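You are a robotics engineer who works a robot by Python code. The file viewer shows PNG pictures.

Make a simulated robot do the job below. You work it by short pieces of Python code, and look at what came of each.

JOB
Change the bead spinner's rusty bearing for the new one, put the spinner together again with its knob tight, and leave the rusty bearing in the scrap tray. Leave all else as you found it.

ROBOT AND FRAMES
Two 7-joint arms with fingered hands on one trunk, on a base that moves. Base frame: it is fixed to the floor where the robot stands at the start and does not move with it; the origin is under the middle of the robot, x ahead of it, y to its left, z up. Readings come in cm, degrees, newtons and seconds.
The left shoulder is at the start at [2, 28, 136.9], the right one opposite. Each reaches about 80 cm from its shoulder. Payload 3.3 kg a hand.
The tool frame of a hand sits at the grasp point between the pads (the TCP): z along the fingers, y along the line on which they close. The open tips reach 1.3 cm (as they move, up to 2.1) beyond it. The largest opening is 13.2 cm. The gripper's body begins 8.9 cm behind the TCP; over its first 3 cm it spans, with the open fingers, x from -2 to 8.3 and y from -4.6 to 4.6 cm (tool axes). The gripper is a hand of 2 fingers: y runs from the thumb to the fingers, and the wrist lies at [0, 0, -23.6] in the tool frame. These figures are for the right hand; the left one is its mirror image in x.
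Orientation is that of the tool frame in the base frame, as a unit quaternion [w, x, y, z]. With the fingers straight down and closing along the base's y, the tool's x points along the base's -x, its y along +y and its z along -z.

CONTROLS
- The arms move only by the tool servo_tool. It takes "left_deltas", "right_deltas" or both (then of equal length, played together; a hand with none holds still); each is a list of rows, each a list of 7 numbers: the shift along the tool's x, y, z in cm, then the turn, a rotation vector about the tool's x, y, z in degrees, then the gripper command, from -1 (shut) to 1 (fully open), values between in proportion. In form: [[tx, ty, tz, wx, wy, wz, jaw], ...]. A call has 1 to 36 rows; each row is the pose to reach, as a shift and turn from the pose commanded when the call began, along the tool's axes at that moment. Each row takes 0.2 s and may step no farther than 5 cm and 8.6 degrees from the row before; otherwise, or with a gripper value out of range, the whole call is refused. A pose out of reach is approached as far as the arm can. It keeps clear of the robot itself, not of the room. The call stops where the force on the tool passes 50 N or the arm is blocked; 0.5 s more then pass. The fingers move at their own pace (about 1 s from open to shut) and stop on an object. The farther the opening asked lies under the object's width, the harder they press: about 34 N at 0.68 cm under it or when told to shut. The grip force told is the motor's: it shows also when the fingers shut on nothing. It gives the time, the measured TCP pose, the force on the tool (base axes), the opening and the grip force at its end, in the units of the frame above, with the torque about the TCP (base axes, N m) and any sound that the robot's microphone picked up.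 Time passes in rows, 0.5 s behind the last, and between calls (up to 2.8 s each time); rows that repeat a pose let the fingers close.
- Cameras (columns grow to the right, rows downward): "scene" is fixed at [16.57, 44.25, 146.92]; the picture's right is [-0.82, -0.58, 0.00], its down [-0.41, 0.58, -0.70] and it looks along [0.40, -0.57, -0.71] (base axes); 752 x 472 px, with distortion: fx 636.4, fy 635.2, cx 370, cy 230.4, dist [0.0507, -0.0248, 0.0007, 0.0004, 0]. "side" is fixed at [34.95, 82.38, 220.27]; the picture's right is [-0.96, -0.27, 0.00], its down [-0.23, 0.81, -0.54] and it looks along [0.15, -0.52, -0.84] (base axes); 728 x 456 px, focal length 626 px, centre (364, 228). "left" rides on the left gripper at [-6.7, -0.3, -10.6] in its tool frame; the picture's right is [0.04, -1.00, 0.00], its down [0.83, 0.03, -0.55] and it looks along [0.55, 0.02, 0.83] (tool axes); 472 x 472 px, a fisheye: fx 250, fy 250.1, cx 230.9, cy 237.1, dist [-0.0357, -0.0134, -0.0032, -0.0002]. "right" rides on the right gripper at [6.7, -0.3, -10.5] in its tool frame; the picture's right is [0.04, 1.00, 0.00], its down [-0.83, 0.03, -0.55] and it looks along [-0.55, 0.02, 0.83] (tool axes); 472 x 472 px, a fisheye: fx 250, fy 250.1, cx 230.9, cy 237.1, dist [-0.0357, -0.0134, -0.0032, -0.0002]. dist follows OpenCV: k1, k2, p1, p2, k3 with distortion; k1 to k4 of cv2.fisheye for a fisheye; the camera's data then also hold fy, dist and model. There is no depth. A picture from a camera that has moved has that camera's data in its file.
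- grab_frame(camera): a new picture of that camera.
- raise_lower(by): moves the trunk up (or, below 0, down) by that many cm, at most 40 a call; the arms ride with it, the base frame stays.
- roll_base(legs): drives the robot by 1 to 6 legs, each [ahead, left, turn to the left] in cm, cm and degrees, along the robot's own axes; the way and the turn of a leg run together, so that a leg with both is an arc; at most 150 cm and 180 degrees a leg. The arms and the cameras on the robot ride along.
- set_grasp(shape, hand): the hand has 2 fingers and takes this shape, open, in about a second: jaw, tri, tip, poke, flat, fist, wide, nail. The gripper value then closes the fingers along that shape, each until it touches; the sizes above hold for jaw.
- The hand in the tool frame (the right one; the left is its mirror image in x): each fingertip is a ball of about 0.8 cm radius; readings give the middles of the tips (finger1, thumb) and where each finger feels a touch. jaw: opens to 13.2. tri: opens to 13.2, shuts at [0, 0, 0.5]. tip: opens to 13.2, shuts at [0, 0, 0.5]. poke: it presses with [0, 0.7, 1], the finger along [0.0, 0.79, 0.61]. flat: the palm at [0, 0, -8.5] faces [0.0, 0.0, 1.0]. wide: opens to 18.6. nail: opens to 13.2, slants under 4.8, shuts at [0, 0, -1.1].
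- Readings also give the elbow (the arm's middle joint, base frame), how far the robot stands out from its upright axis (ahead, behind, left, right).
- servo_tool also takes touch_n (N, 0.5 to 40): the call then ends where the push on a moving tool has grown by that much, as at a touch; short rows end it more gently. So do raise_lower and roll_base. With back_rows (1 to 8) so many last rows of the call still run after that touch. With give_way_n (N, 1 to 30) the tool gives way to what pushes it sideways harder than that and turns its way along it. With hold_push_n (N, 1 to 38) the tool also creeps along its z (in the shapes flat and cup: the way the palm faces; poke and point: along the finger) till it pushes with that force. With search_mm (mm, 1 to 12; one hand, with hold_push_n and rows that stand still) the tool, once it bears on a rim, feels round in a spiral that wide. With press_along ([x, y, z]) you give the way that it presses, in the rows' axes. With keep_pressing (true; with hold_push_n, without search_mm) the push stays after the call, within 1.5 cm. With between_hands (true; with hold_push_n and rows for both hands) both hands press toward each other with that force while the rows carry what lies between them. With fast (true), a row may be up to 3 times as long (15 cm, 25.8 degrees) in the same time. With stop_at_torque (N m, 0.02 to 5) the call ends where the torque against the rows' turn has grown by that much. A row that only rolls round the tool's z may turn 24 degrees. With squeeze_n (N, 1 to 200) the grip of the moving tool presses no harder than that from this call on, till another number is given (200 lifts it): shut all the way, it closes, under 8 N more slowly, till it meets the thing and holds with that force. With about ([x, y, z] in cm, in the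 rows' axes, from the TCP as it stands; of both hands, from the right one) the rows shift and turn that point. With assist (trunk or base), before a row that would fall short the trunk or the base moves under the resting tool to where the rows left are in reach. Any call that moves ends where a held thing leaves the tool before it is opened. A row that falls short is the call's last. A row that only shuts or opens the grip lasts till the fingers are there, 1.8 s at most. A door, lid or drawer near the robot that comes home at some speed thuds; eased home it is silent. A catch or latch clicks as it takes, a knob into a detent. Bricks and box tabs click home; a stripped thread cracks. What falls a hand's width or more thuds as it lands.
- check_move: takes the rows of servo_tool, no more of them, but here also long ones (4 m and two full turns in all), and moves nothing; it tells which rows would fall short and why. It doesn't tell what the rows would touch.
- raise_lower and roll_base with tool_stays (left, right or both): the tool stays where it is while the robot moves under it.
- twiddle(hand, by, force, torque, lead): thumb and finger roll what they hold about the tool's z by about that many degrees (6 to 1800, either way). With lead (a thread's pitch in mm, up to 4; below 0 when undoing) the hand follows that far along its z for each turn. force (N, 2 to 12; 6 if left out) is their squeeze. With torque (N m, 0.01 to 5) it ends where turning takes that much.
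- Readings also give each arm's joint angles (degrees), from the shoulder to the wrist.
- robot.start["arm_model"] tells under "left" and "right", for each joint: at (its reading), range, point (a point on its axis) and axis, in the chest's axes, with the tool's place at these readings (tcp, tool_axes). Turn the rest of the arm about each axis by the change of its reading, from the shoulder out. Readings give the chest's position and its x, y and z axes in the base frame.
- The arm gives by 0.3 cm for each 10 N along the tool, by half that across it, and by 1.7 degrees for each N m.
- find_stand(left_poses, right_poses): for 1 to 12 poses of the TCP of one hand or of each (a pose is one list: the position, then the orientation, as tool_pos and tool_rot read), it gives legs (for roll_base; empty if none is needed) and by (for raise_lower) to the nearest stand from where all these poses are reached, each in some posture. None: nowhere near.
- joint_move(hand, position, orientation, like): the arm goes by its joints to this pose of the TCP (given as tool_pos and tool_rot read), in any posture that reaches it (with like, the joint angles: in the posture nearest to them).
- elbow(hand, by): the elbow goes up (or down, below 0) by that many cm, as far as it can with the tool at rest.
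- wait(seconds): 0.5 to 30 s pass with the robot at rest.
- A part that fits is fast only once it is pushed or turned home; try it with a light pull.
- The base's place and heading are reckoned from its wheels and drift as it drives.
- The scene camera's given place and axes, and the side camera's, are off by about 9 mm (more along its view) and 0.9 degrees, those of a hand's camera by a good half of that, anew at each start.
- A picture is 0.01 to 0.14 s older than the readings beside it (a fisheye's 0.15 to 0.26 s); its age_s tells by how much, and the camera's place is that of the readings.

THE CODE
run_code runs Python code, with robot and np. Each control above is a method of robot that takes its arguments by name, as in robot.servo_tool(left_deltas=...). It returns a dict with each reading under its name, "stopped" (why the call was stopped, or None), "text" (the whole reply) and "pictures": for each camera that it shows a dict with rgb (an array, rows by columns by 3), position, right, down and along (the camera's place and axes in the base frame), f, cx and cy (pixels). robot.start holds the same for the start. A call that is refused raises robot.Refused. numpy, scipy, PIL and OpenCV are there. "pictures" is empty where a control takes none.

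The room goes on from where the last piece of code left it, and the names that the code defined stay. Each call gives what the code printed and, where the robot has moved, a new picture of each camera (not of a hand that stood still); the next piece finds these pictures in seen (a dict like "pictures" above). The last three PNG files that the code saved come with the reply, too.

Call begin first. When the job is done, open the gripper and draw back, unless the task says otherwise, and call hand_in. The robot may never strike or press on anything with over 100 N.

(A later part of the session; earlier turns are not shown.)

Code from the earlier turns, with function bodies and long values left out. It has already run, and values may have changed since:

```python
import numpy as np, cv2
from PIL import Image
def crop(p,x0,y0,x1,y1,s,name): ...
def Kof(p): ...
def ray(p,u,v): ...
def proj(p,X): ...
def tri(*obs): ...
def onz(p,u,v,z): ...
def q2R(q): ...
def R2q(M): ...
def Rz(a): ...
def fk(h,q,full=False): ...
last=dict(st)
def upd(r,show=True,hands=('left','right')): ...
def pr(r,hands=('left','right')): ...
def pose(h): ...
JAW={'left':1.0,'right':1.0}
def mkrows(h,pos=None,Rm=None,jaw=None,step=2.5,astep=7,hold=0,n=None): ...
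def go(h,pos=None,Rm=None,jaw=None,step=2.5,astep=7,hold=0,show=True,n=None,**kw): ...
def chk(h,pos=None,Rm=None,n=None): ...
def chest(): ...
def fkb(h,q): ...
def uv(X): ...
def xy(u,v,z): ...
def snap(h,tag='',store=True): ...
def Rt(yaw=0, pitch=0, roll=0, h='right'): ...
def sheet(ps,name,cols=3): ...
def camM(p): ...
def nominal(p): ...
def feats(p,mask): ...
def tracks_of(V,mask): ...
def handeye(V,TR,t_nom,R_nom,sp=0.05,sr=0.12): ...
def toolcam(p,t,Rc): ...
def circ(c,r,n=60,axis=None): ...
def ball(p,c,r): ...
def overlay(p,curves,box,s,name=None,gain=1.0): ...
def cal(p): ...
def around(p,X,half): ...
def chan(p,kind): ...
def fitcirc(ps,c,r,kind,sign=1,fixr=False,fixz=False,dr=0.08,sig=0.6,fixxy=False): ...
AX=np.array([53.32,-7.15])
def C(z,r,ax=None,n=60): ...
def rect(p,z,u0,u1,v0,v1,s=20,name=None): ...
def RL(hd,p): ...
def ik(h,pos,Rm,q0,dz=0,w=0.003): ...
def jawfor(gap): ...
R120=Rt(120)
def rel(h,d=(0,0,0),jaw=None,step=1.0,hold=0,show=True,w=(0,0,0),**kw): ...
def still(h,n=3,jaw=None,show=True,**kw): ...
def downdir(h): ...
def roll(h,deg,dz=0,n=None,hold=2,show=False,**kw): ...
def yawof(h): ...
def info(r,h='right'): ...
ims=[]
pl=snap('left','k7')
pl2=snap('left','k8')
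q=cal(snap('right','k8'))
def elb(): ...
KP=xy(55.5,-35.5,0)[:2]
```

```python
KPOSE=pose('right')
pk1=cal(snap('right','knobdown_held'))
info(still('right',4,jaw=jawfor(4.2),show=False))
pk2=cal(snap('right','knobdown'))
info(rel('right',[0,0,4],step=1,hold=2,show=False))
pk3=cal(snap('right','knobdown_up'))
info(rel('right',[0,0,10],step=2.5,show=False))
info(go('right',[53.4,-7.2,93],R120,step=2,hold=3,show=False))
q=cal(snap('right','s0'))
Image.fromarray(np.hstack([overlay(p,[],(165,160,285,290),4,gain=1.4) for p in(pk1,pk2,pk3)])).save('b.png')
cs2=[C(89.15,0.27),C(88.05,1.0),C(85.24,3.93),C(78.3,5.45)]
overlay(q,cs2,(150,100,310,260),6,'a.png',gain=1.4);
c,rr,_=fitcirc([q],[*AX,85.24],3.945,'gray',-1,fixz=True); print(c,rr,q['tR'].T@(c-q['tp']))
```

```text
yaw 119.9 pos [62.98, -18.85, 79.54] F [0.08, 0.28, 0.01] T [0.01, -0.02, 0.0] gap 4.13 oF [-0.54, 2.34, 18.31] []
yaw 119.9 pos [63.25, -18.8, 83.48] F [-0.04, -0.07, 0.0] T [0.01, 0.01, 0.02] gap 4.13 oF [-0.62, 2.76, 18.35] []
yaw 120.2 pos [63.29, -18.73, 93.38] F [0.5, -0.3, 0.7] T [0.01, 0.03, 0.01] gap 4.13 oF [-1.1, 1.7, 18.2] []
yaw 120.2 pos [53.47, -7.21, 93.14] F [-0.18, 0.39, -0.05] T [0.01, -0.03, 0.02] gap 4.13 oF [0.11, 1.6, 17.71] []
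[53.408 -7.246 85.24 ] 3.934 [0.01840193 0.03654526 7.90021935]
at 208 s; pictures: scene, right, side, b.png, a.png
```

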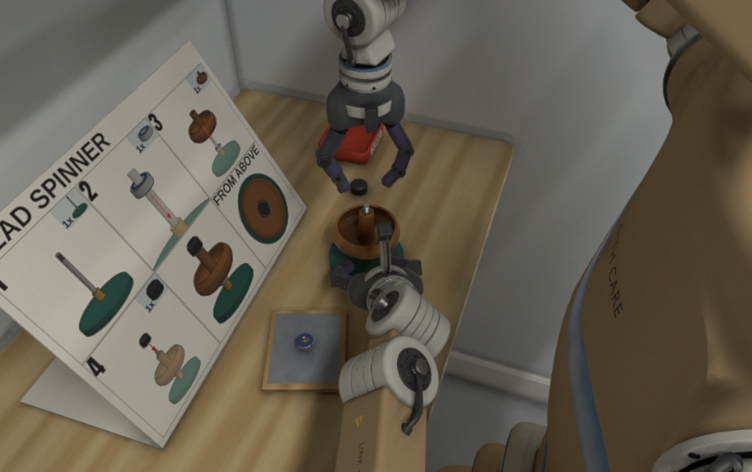

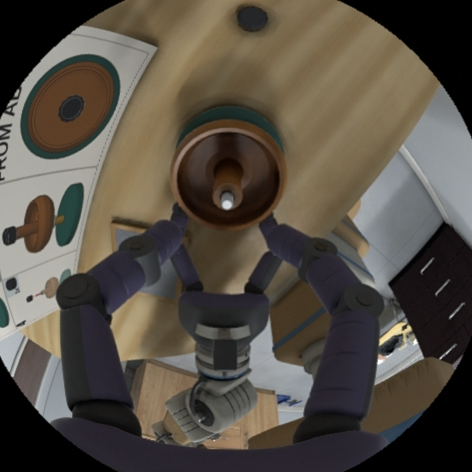

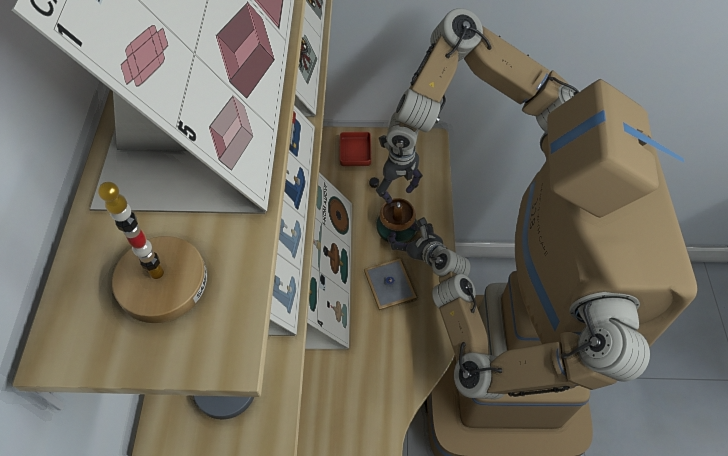

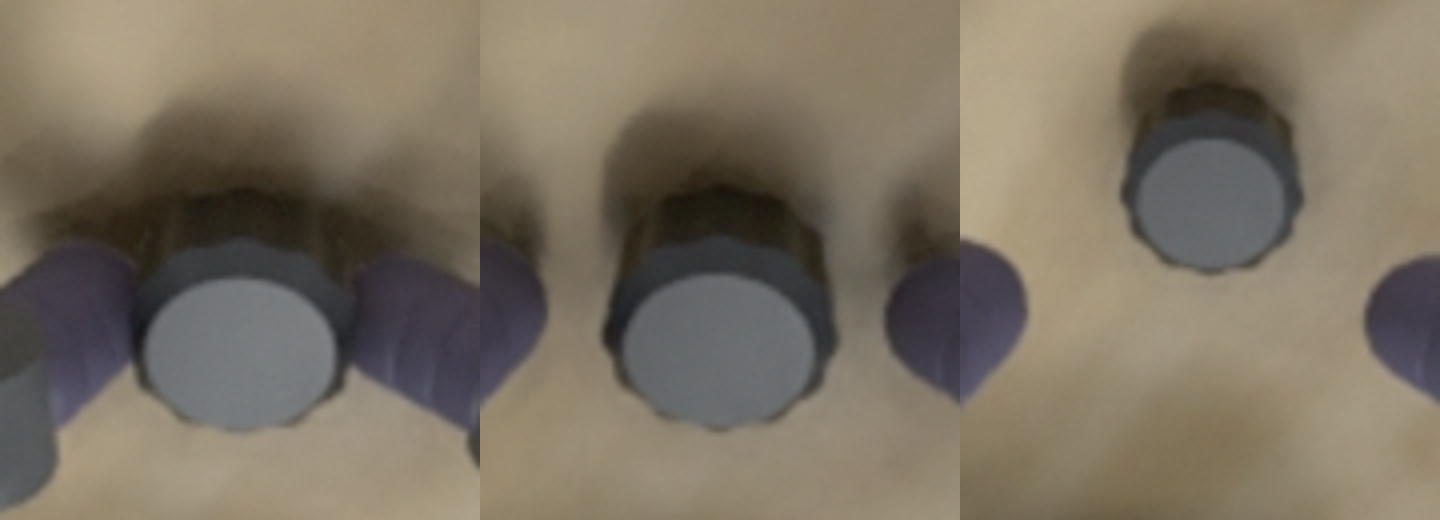

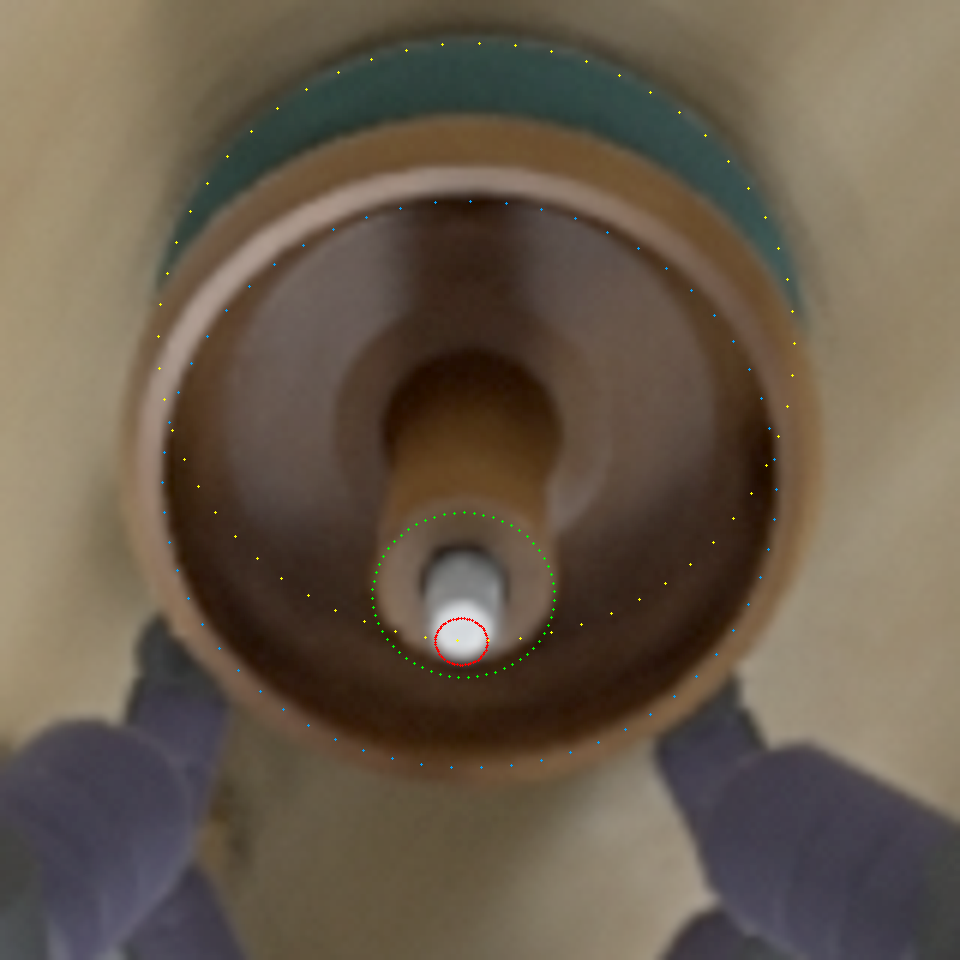

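```python
AX=np.array([53.41,-7.22])
info(rel('right',[-0.04,-0.02,87.35-93.1],step=0.8,hold=2,show=False,touch_n=4))
qs0=cal(snap('right','s1')); ls0=snap('left','s1')
info(still('right',6,jaw=-1,squeeze_n=25,show=False)); print(last['right_fingertips'],last.get('right_touch'))
qs1=cal(snap('right','stemheld')); ls1=snap('left','s2'); STEMPOSE=pose('right')
info(rel('right',[0,0,1],step=0.2,hold=2,show=False,touch_n=8))
info(rel('right',[0,0,3],step=0.4,hold=2,show=False,touch_n=8))
ls2=snap('left','s3')
Image.fromarray(np.hstack([overlay(p,[],(120,0,340,300),3,gain=1.4) for p in(ls1,ls2)])).save('b.png')
```

```text
yaw 120.2 pos [53.3, -7.28, 87.54] F [-0.22, -0.18, -0.48] T [-0.02, 0.01, 0.01] gap 4.13 oF [0.42, 1.1, 17.85] []
yaw 120.2 pos [53.32, -7.26, 87.52] F [0.61, 0.46, 0.08] T [-0.02, 0.01, 0.01] gap 1.52 oF [0.31, 1.49, 17.83] []
[[0.06, 1.51, 0.54], [0.01, -1.48, 0.36]] [[-0.08, 0.96, 0.57], [0.01, -0.97, 0.46]]
yaw 120.2 pos [53.39, -7.34, 88.46] F [2.51, 2.33, -1.63] T [0.0, 0.0, -0.02] gap 1.52 oF [-0.24, 1.55, 18.39] []
yaw 120.2 pos [53.51, -7.37, 91.22] F [0.66, 1.33, -1.49] T [0.04, -0.04, -0.01] gap 1.5 oF [0.42, 1.36, 17.87] []
at 217 s; pictures: scene, right, side, b.png
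```

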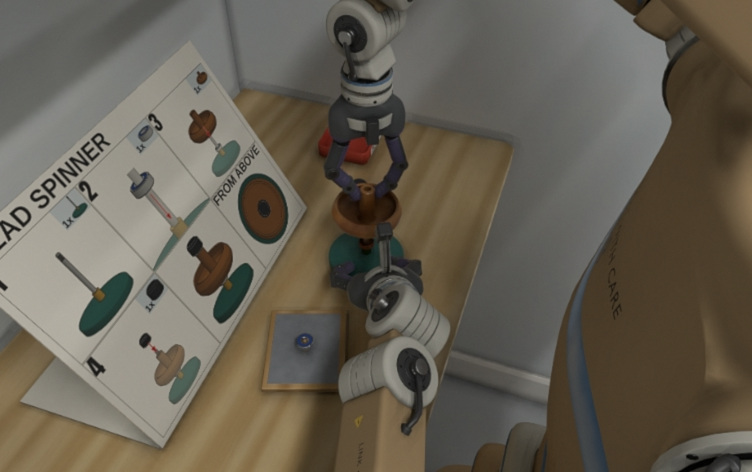

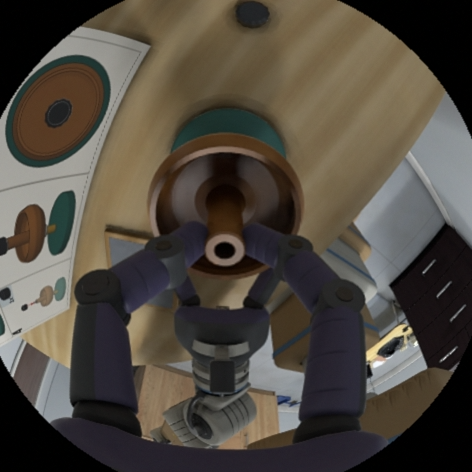

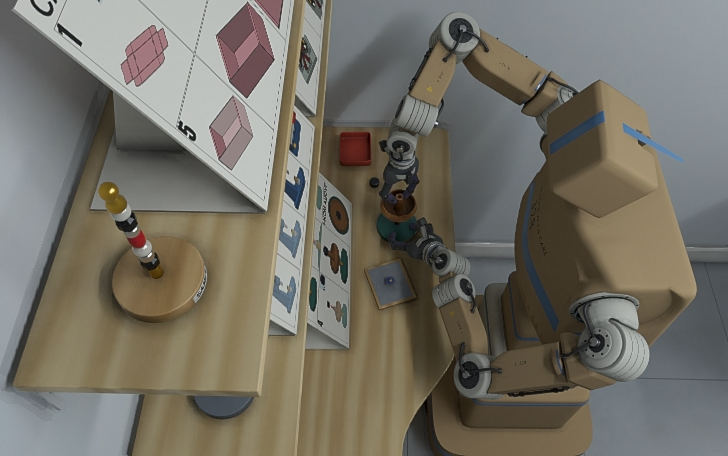

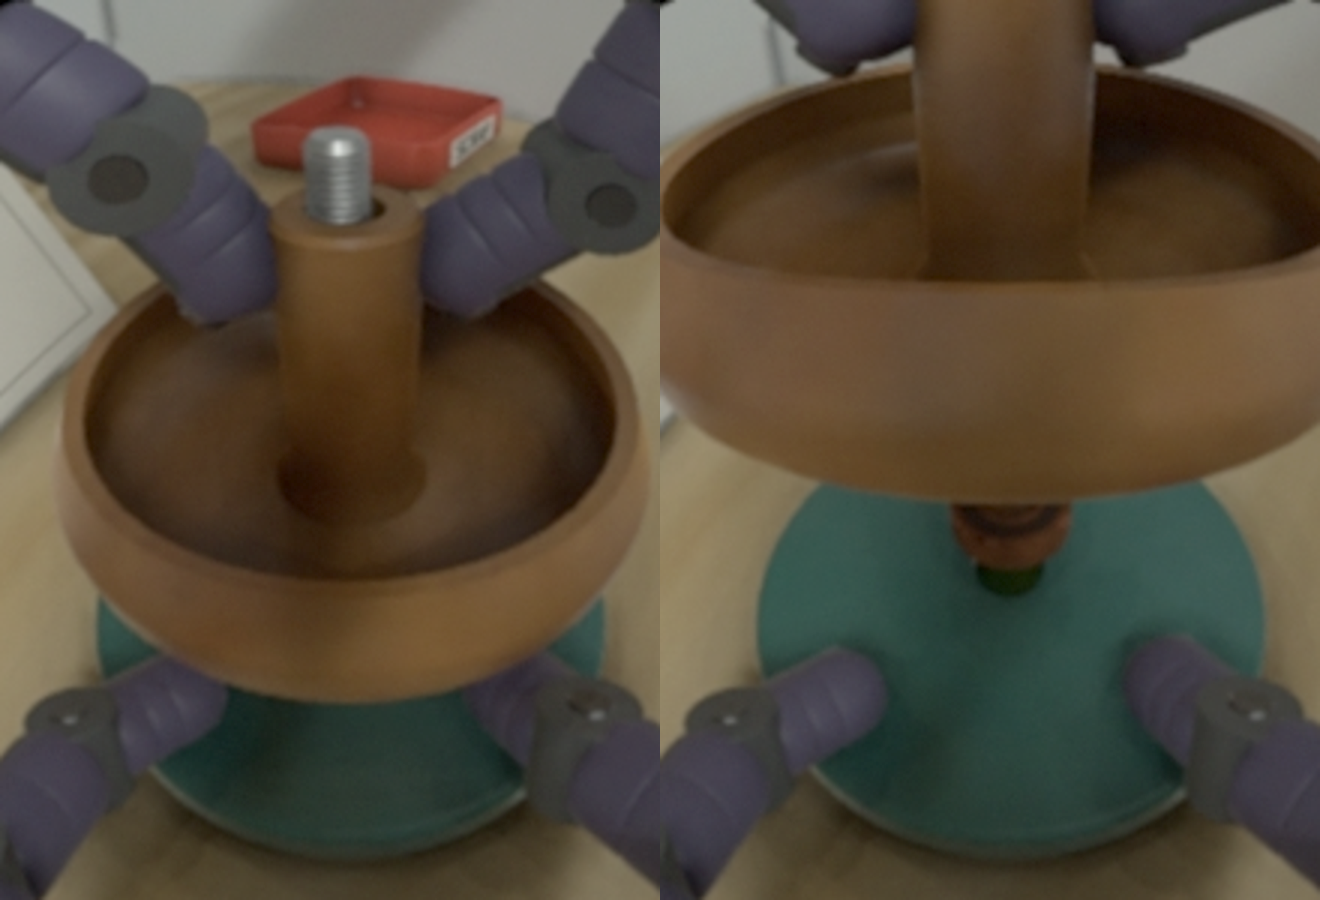

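```python
info(rel('right',[0.04,0.07,3.2],step=0.4,hold=2,show=False,touch_n=8))
info(rel('right',[0,0,3.3],step=0.4,hold=2,show=False,touch_n=8))
ls3=snap('left','s4'); qs2=cal(snap('right','bowlup'))
overlay(ls3,[],(60,0,400,280),3.5,'b.png',gain=1.4);
Image.fromarray(np.hstack([overlay(p,[],(135,110,315,290),4,gain=1.4) for p in(qs1,qs2)])).save('a.png')
```

```text
yaw 120.2 pos [53.32, -7.24, 94.51] F [-0.01, 0.16, -0.26] T [-0.04, 0.03, 0.0] gap 1.5 oF [0.24, 1.75, 18.26] []
yaw 120.2 pos [53.5, -7.2, 97.76] F [0.17, -0.03, -0.58] T [0.01, 0.02, 0.02] gap 1.5 oF [0.5, 1.61, 18.09] []
at 223 s; pictures: scene, right, side, b.png, a.png
```

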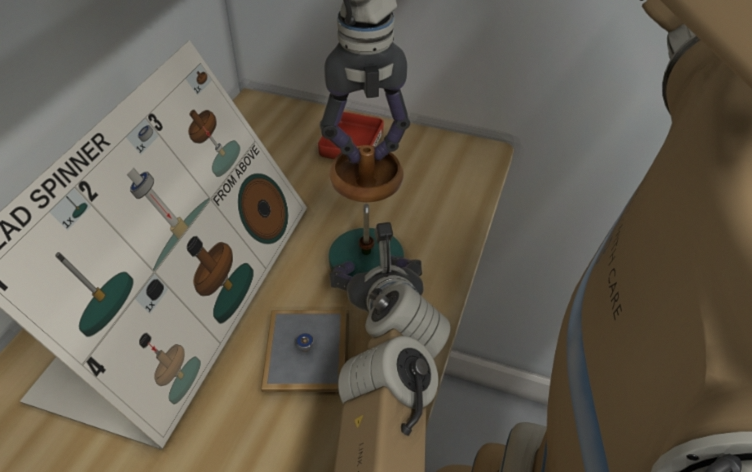

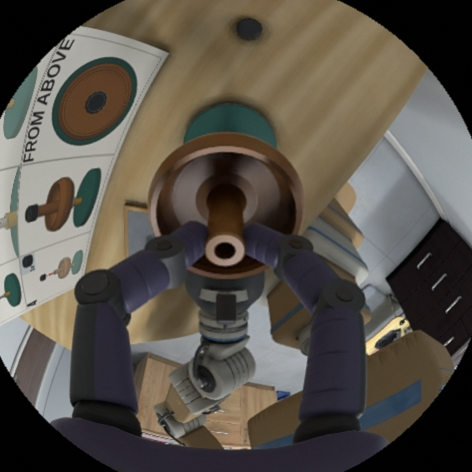

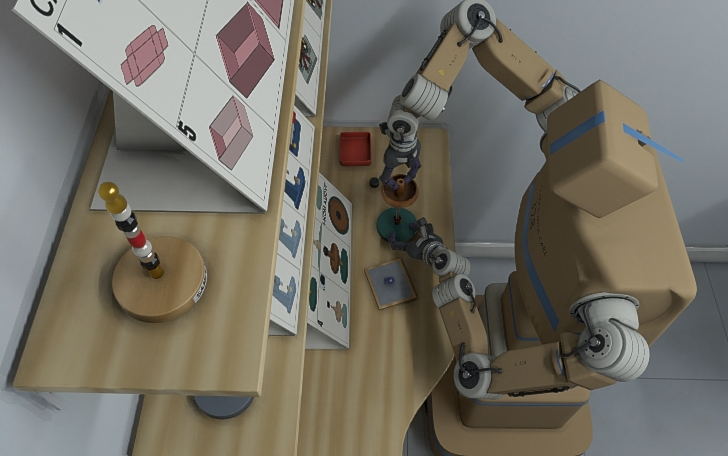

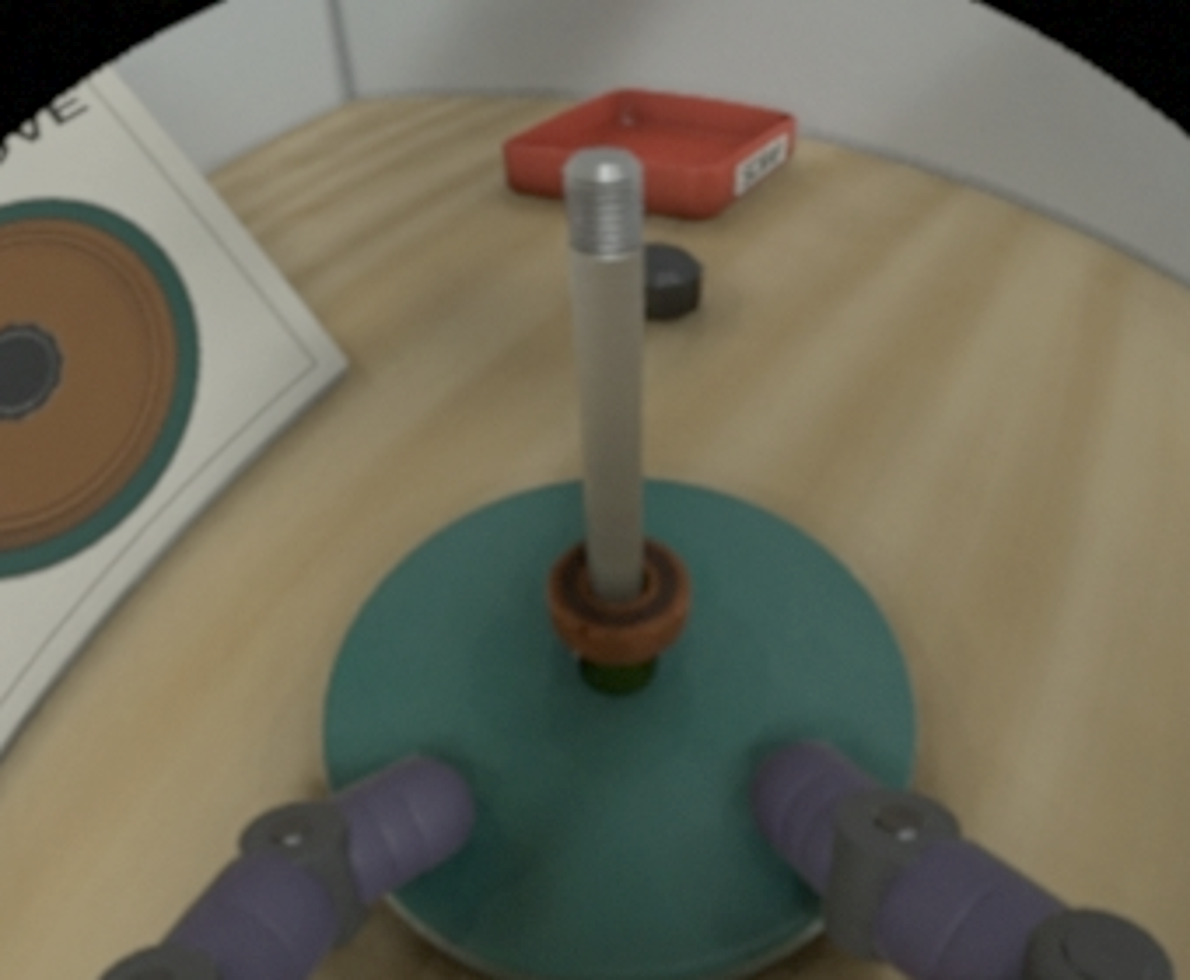

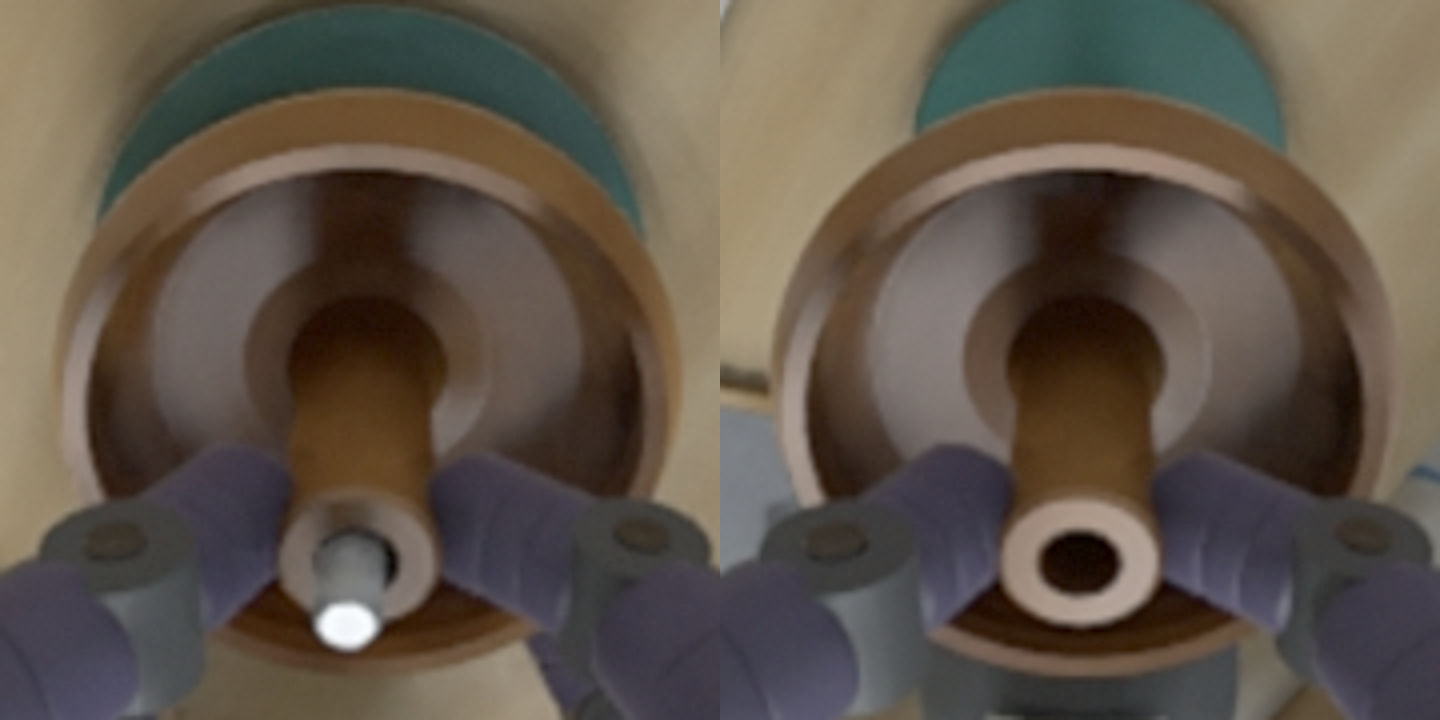

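```python
BP=xy(46,-35,0)[:2]
info(go('right',xy(48,-28,97),R120,step=1.2,show=False)); print(elb())
info(go('right',[*BP,95],R120,step=1.2,show=False)); print(elb())
assert elb()[1]>-48.5
info(go('right',[*BP,90],R120,step=1.2,hold=1,show=False)); print(elb(),last['right_joint angles'])
assert elb()[1]>-49
info(go('right',[*BP,86],R120,step=1.0,hold=2,show=False,touch_n=3)); print(elb(),last['right_joint angles'])
lb=snap('left','bowl_low')
overlay(lb,[],(200,20,440,200),5,'b.png',gain=1.4);
```

```text
yaw 119.7 pos [53.66, -13.9, 97.15] F [0.1, 0.0, -0.7] T [-0.01, 0.02, -0.03] gap 1.5 oF [0.6, 2.8, 18.3] []
[ 33.6 -43.6 130.9]
yaw 119.8 pos [53.98, -21.03, 94.95] F [0.3, 0.2, -0.3] T [0.01, 0.02, 0.02] gap 1.5 oF [-1.0, 2.4, 18.7] []
[ 30.2 -48.2 128.9]
yaw 120.3 pos [53.65, -20.96, 90.02] F [-0.6, 0.2, -1.0] T [-0.01, -0.05, -0.01] gap 1.5 oF [0.1, 3.1, 18.8] []
[ 31.7 -48.3 126.3] [126.9, 49.2, -128.6, 117.5, -70.4, 14.1, -56.9]
yaw 119.8 pos [53.75, -21.16, 86.04] F [-0.32, -0.3, -0.43] T [0.0, 0.03, -0.01] gap 1.5 oF [-0.22, 2.49, 18.15] []
[ 32.6 -48.9 123.7] [118.5, 50.3, -127.3, 115.4, -68.0, 8.2, -58.4]
at 230 s; pictures: scene, right, side, b.png
```

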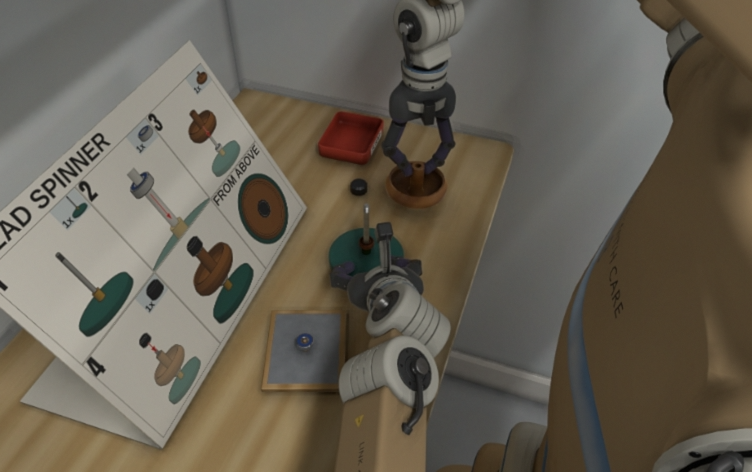

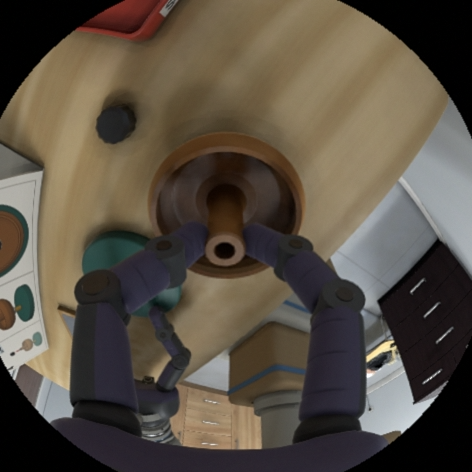

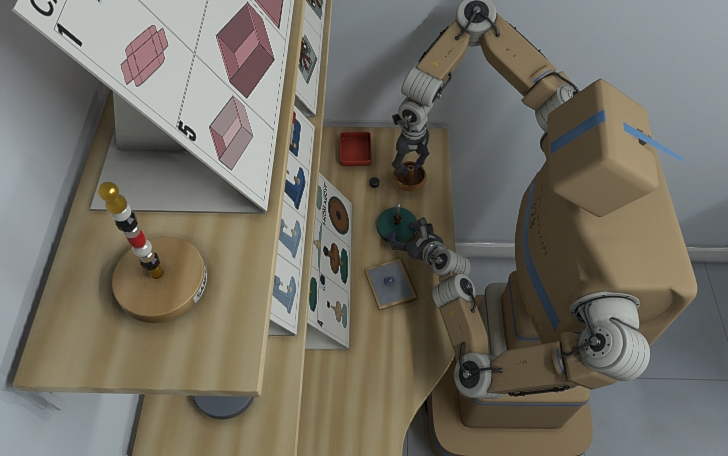

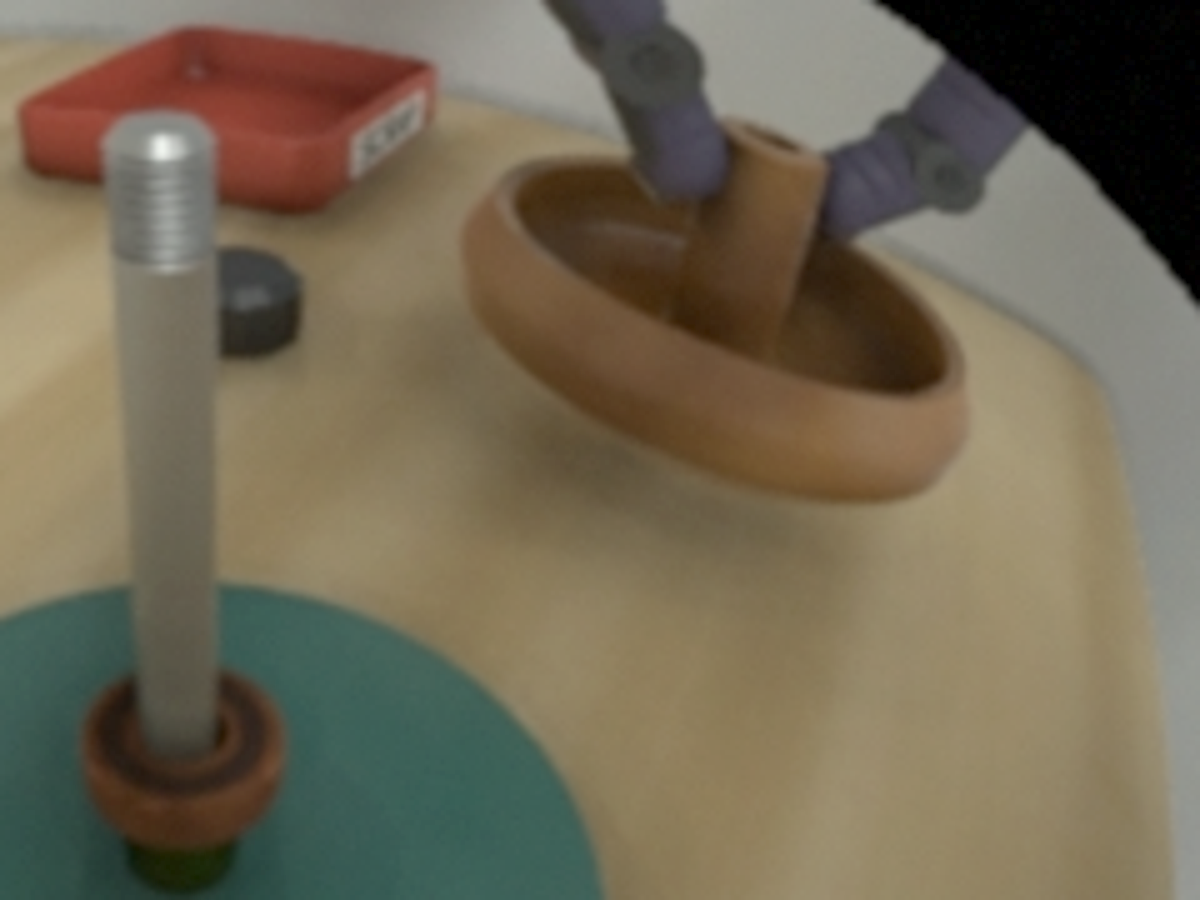

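```python
r=rel('right',[0,0,-3.6],step=0.15,touch_n=3,show=False); info(r); print(elb())
assert r['stopped']
BPOSE=pose('right')
qb1=cal(snap('right','bowldown_held'))
info(still('right',4,jaw=jawfor(3.6),show=False))
qb2=cal(snap('right','bowldown'))
info(rel('right',[0,0,4],step=0.8,hold=2,show=False)); print(elb())
qb3=cal(snap('right','bowldown_up'))
Image.fromarray(np.hstack([overlay(p,[],(135,110,315,290),2.6,gain=1.4) for p in(qb1,qb2,qb3)])).save('a.png')
```

```text
yaw 119.8 pos [53.78, -21.21, 83.47] F [0.6, 0.2, 0.6] T [-0.03, -0.01, 0.01] gap 1.53 oF [-0.2, 2.8, 16.3] ["stopped in row 20 (right hand): the force on the tool changed by as much as was asked; the commanded pose now lies on the row's line, as far along as the tool got"]
[ 33.3 -48.8 121.9]
yaw 119.8 pos [53.77, -21.21, 83.47] F [0.05, 0.01, 0.11] T [0.03, 0.01, 0.02] gap 3.72 oF [-0.01, 2.08, 17.13] []
yaw 119.8 pos [53.93, -21.06, 87.38] F [0.23, -0.35, -0.2] T [-0.01, 0.0, 0.01] gap 3.67 oF [-0.07, 1.97, 16.99] []
[ 32.3 -49.1 123.8]
at 238 s; pictures: scene, right, side, a.png
```

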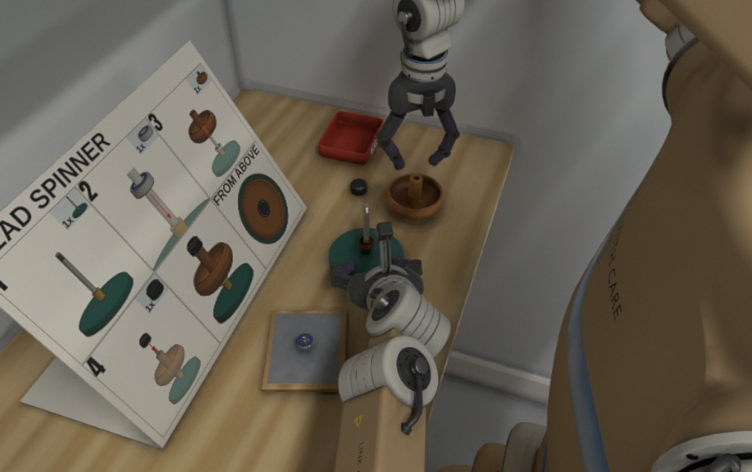

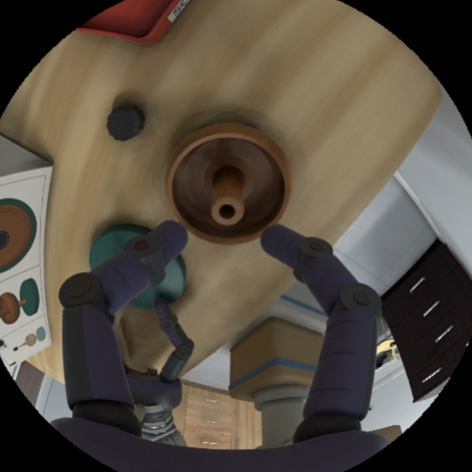

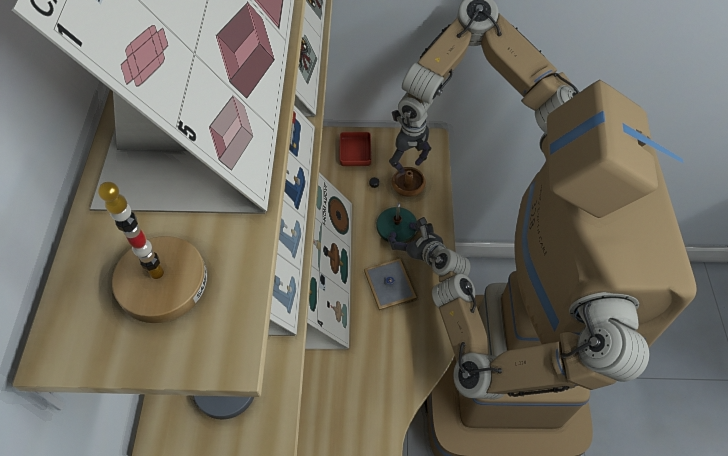

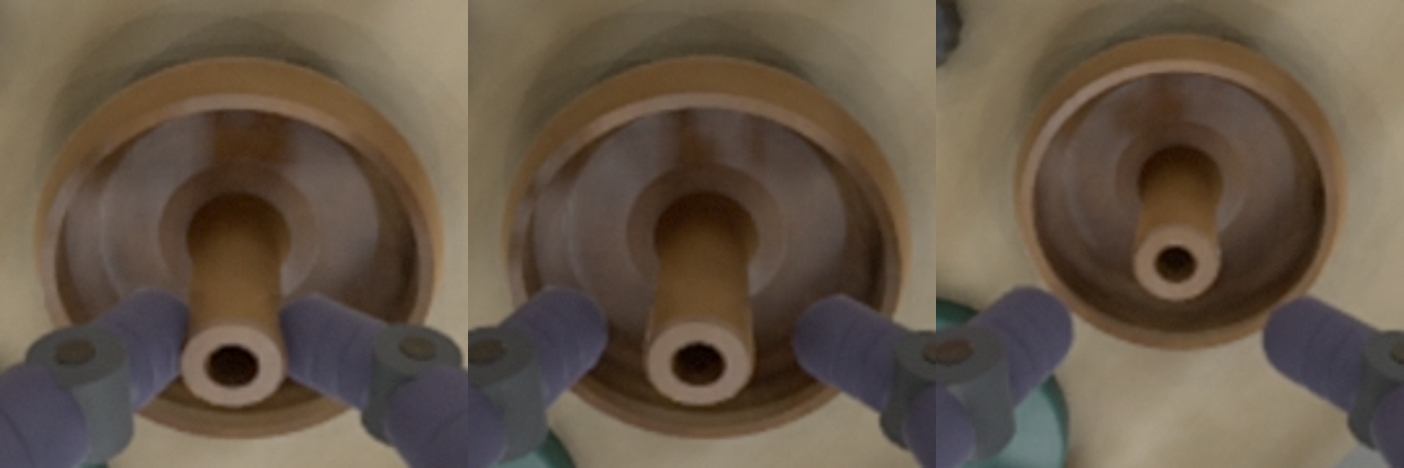

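```python
info(go('right',xy(48,-31,93.5),R120,step=1.5,show=False)); print(elb())
info(go('right',[*AX,93],R120,step=1.5,hold=3,show=False)); print(elb())
r1=cal(snap('right','rb0'))
info(rel('right',[0,0,-4],step=1,hold=3,show=False,touch_n=4))
r2=cal(snap('right','rb1'))
info(rel('right',[0,0,-4],step=1,hold=3,show=False,touch_n=4))
r3=cal(snap('right','rb2')); lr=snap('left','rb2')
cs3=[C(89.1,0.27),C(82.25,1.1),C(81.55,1.1),C(78.3,5.45)]
Image.fromarray(np.hstack([overlay(p,cs3,(180,130,280,330),4.5,gain=1.4) for p in(r1,r2,r3)])).save('a.png')
overlay(lr,[],(130,20,330,260),4,'b.png',gain=1.4);
```

```text
yaw 120.0 pos [54.6, -16.62, 93.59] F [0.4, 0.4, 0.2] T [-0.04, 0.0, 0.03] gap 3.67 oF [-0.2, 1.2, 16.8] []
[ 33.6 -45.1 128.2]
yaw 120.1 pos [53.47, -7.37, 92.98] F [-0.13, 0.16, 0.15] T [-0.01, -0.02, -0.02] gap 3.67 oF [0.71, 1.3, 16.84] []
[ 38.  -38.3 128.5]
yaw 120.1 pos [53.41, -7.28, 89.01] F [0.16, -0.09, -0.03] T [0.03, 0.02, 0.02] gap 3.67 oF [0.41, 1.32, 17.54] []
yaw 120.1 pos [53.33, -7.3, 84.93] F [-0.26, 0.27, -0.25] T [0.01, -0.02, -0.03] gap 3.67 oF [0.17, 1.26, 18.41] []
at 247 s; pictures: scene, right, side, a.png, b.png
```

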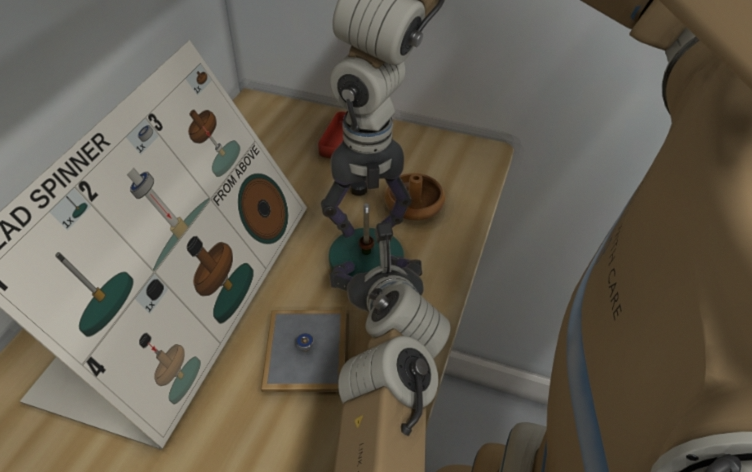

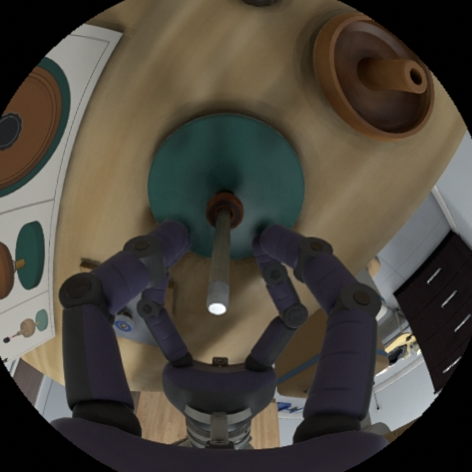

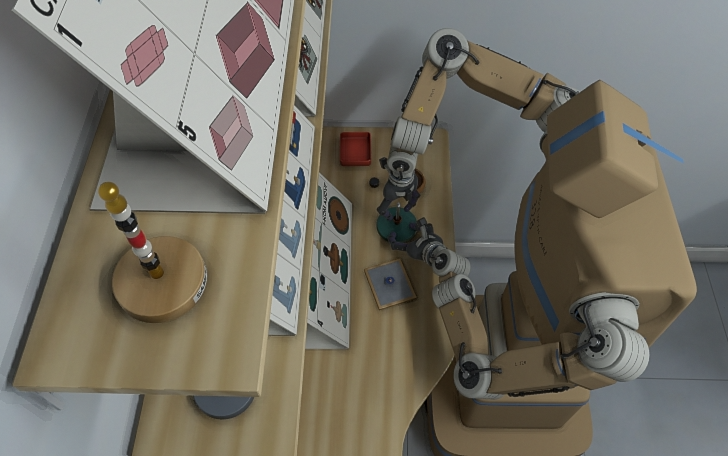

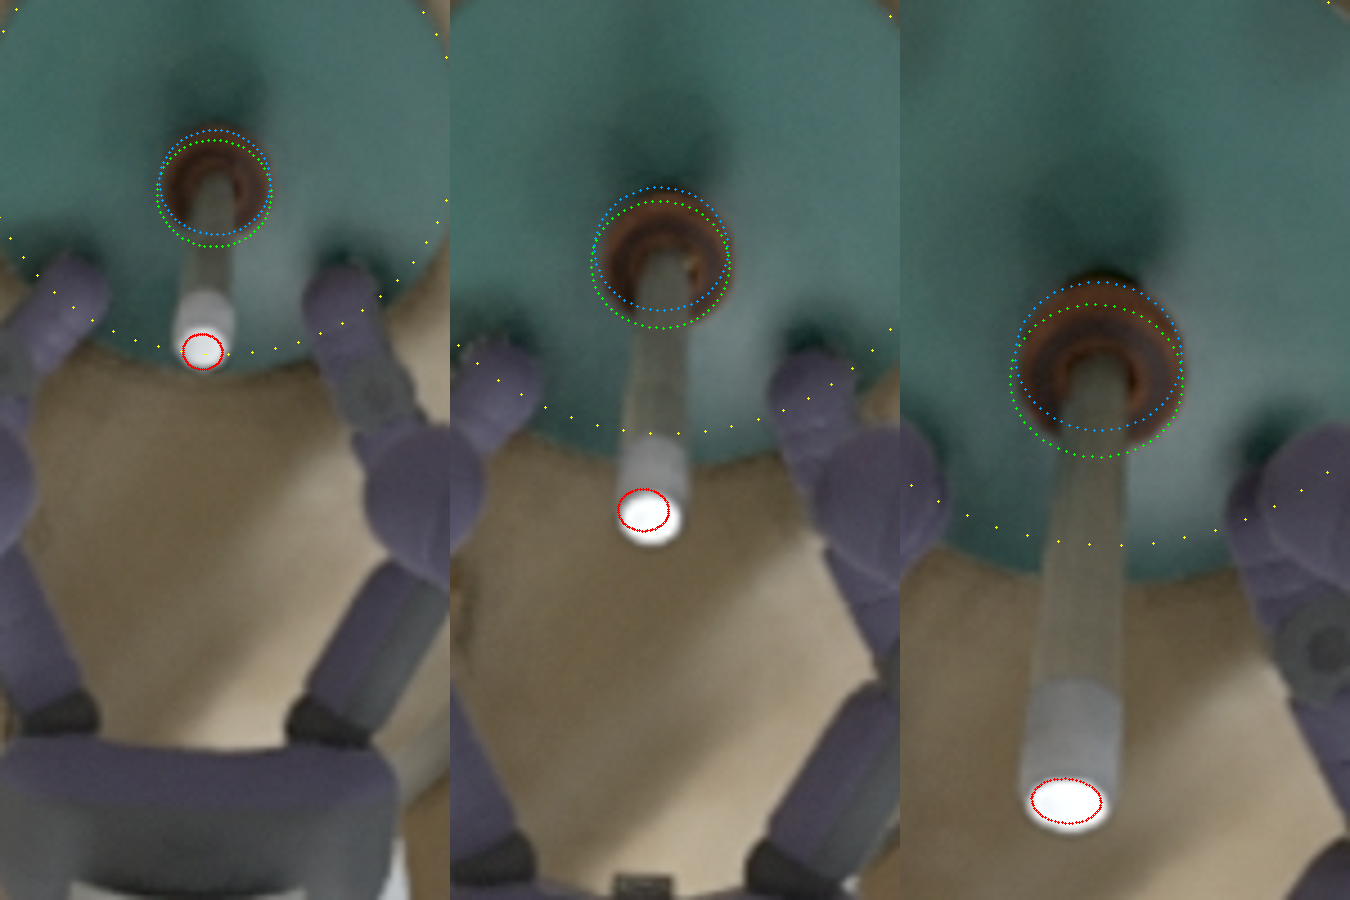

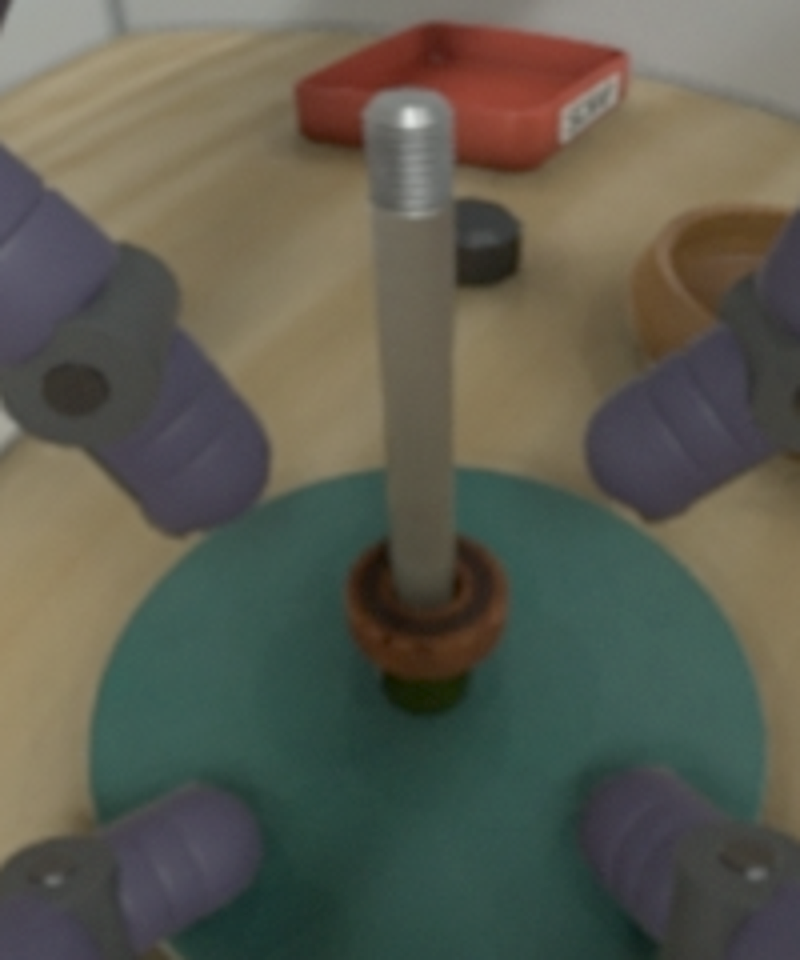

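```python
info(rel('right',[0.02,0.02,-2.62],step=0.4,hold=3,show=False,touch_n=3))
r4=cal(snap('right','rb3')); lr=snap('left','rb3')
overlay(r4,cs3+[ball(r4,r4['tp']+r4['tR']@c,0.8) for c in r4['tips']],(145,190,305,380),5,'a.png',gain=1.4)
overlay(lr,[],(150,110,320,240),6,'b.png',gain=1.4);
```

```text
yaw 120.1 pos [53.61, -7.24, 82.32] F [0.24, 0.01, 0.19] T [0.03, 0.0, 0.01] gap 3.67 oF [0.32, 1.49, 18.06] []
at 249 s; pictures: scene, right, side, a.png, b.png
```

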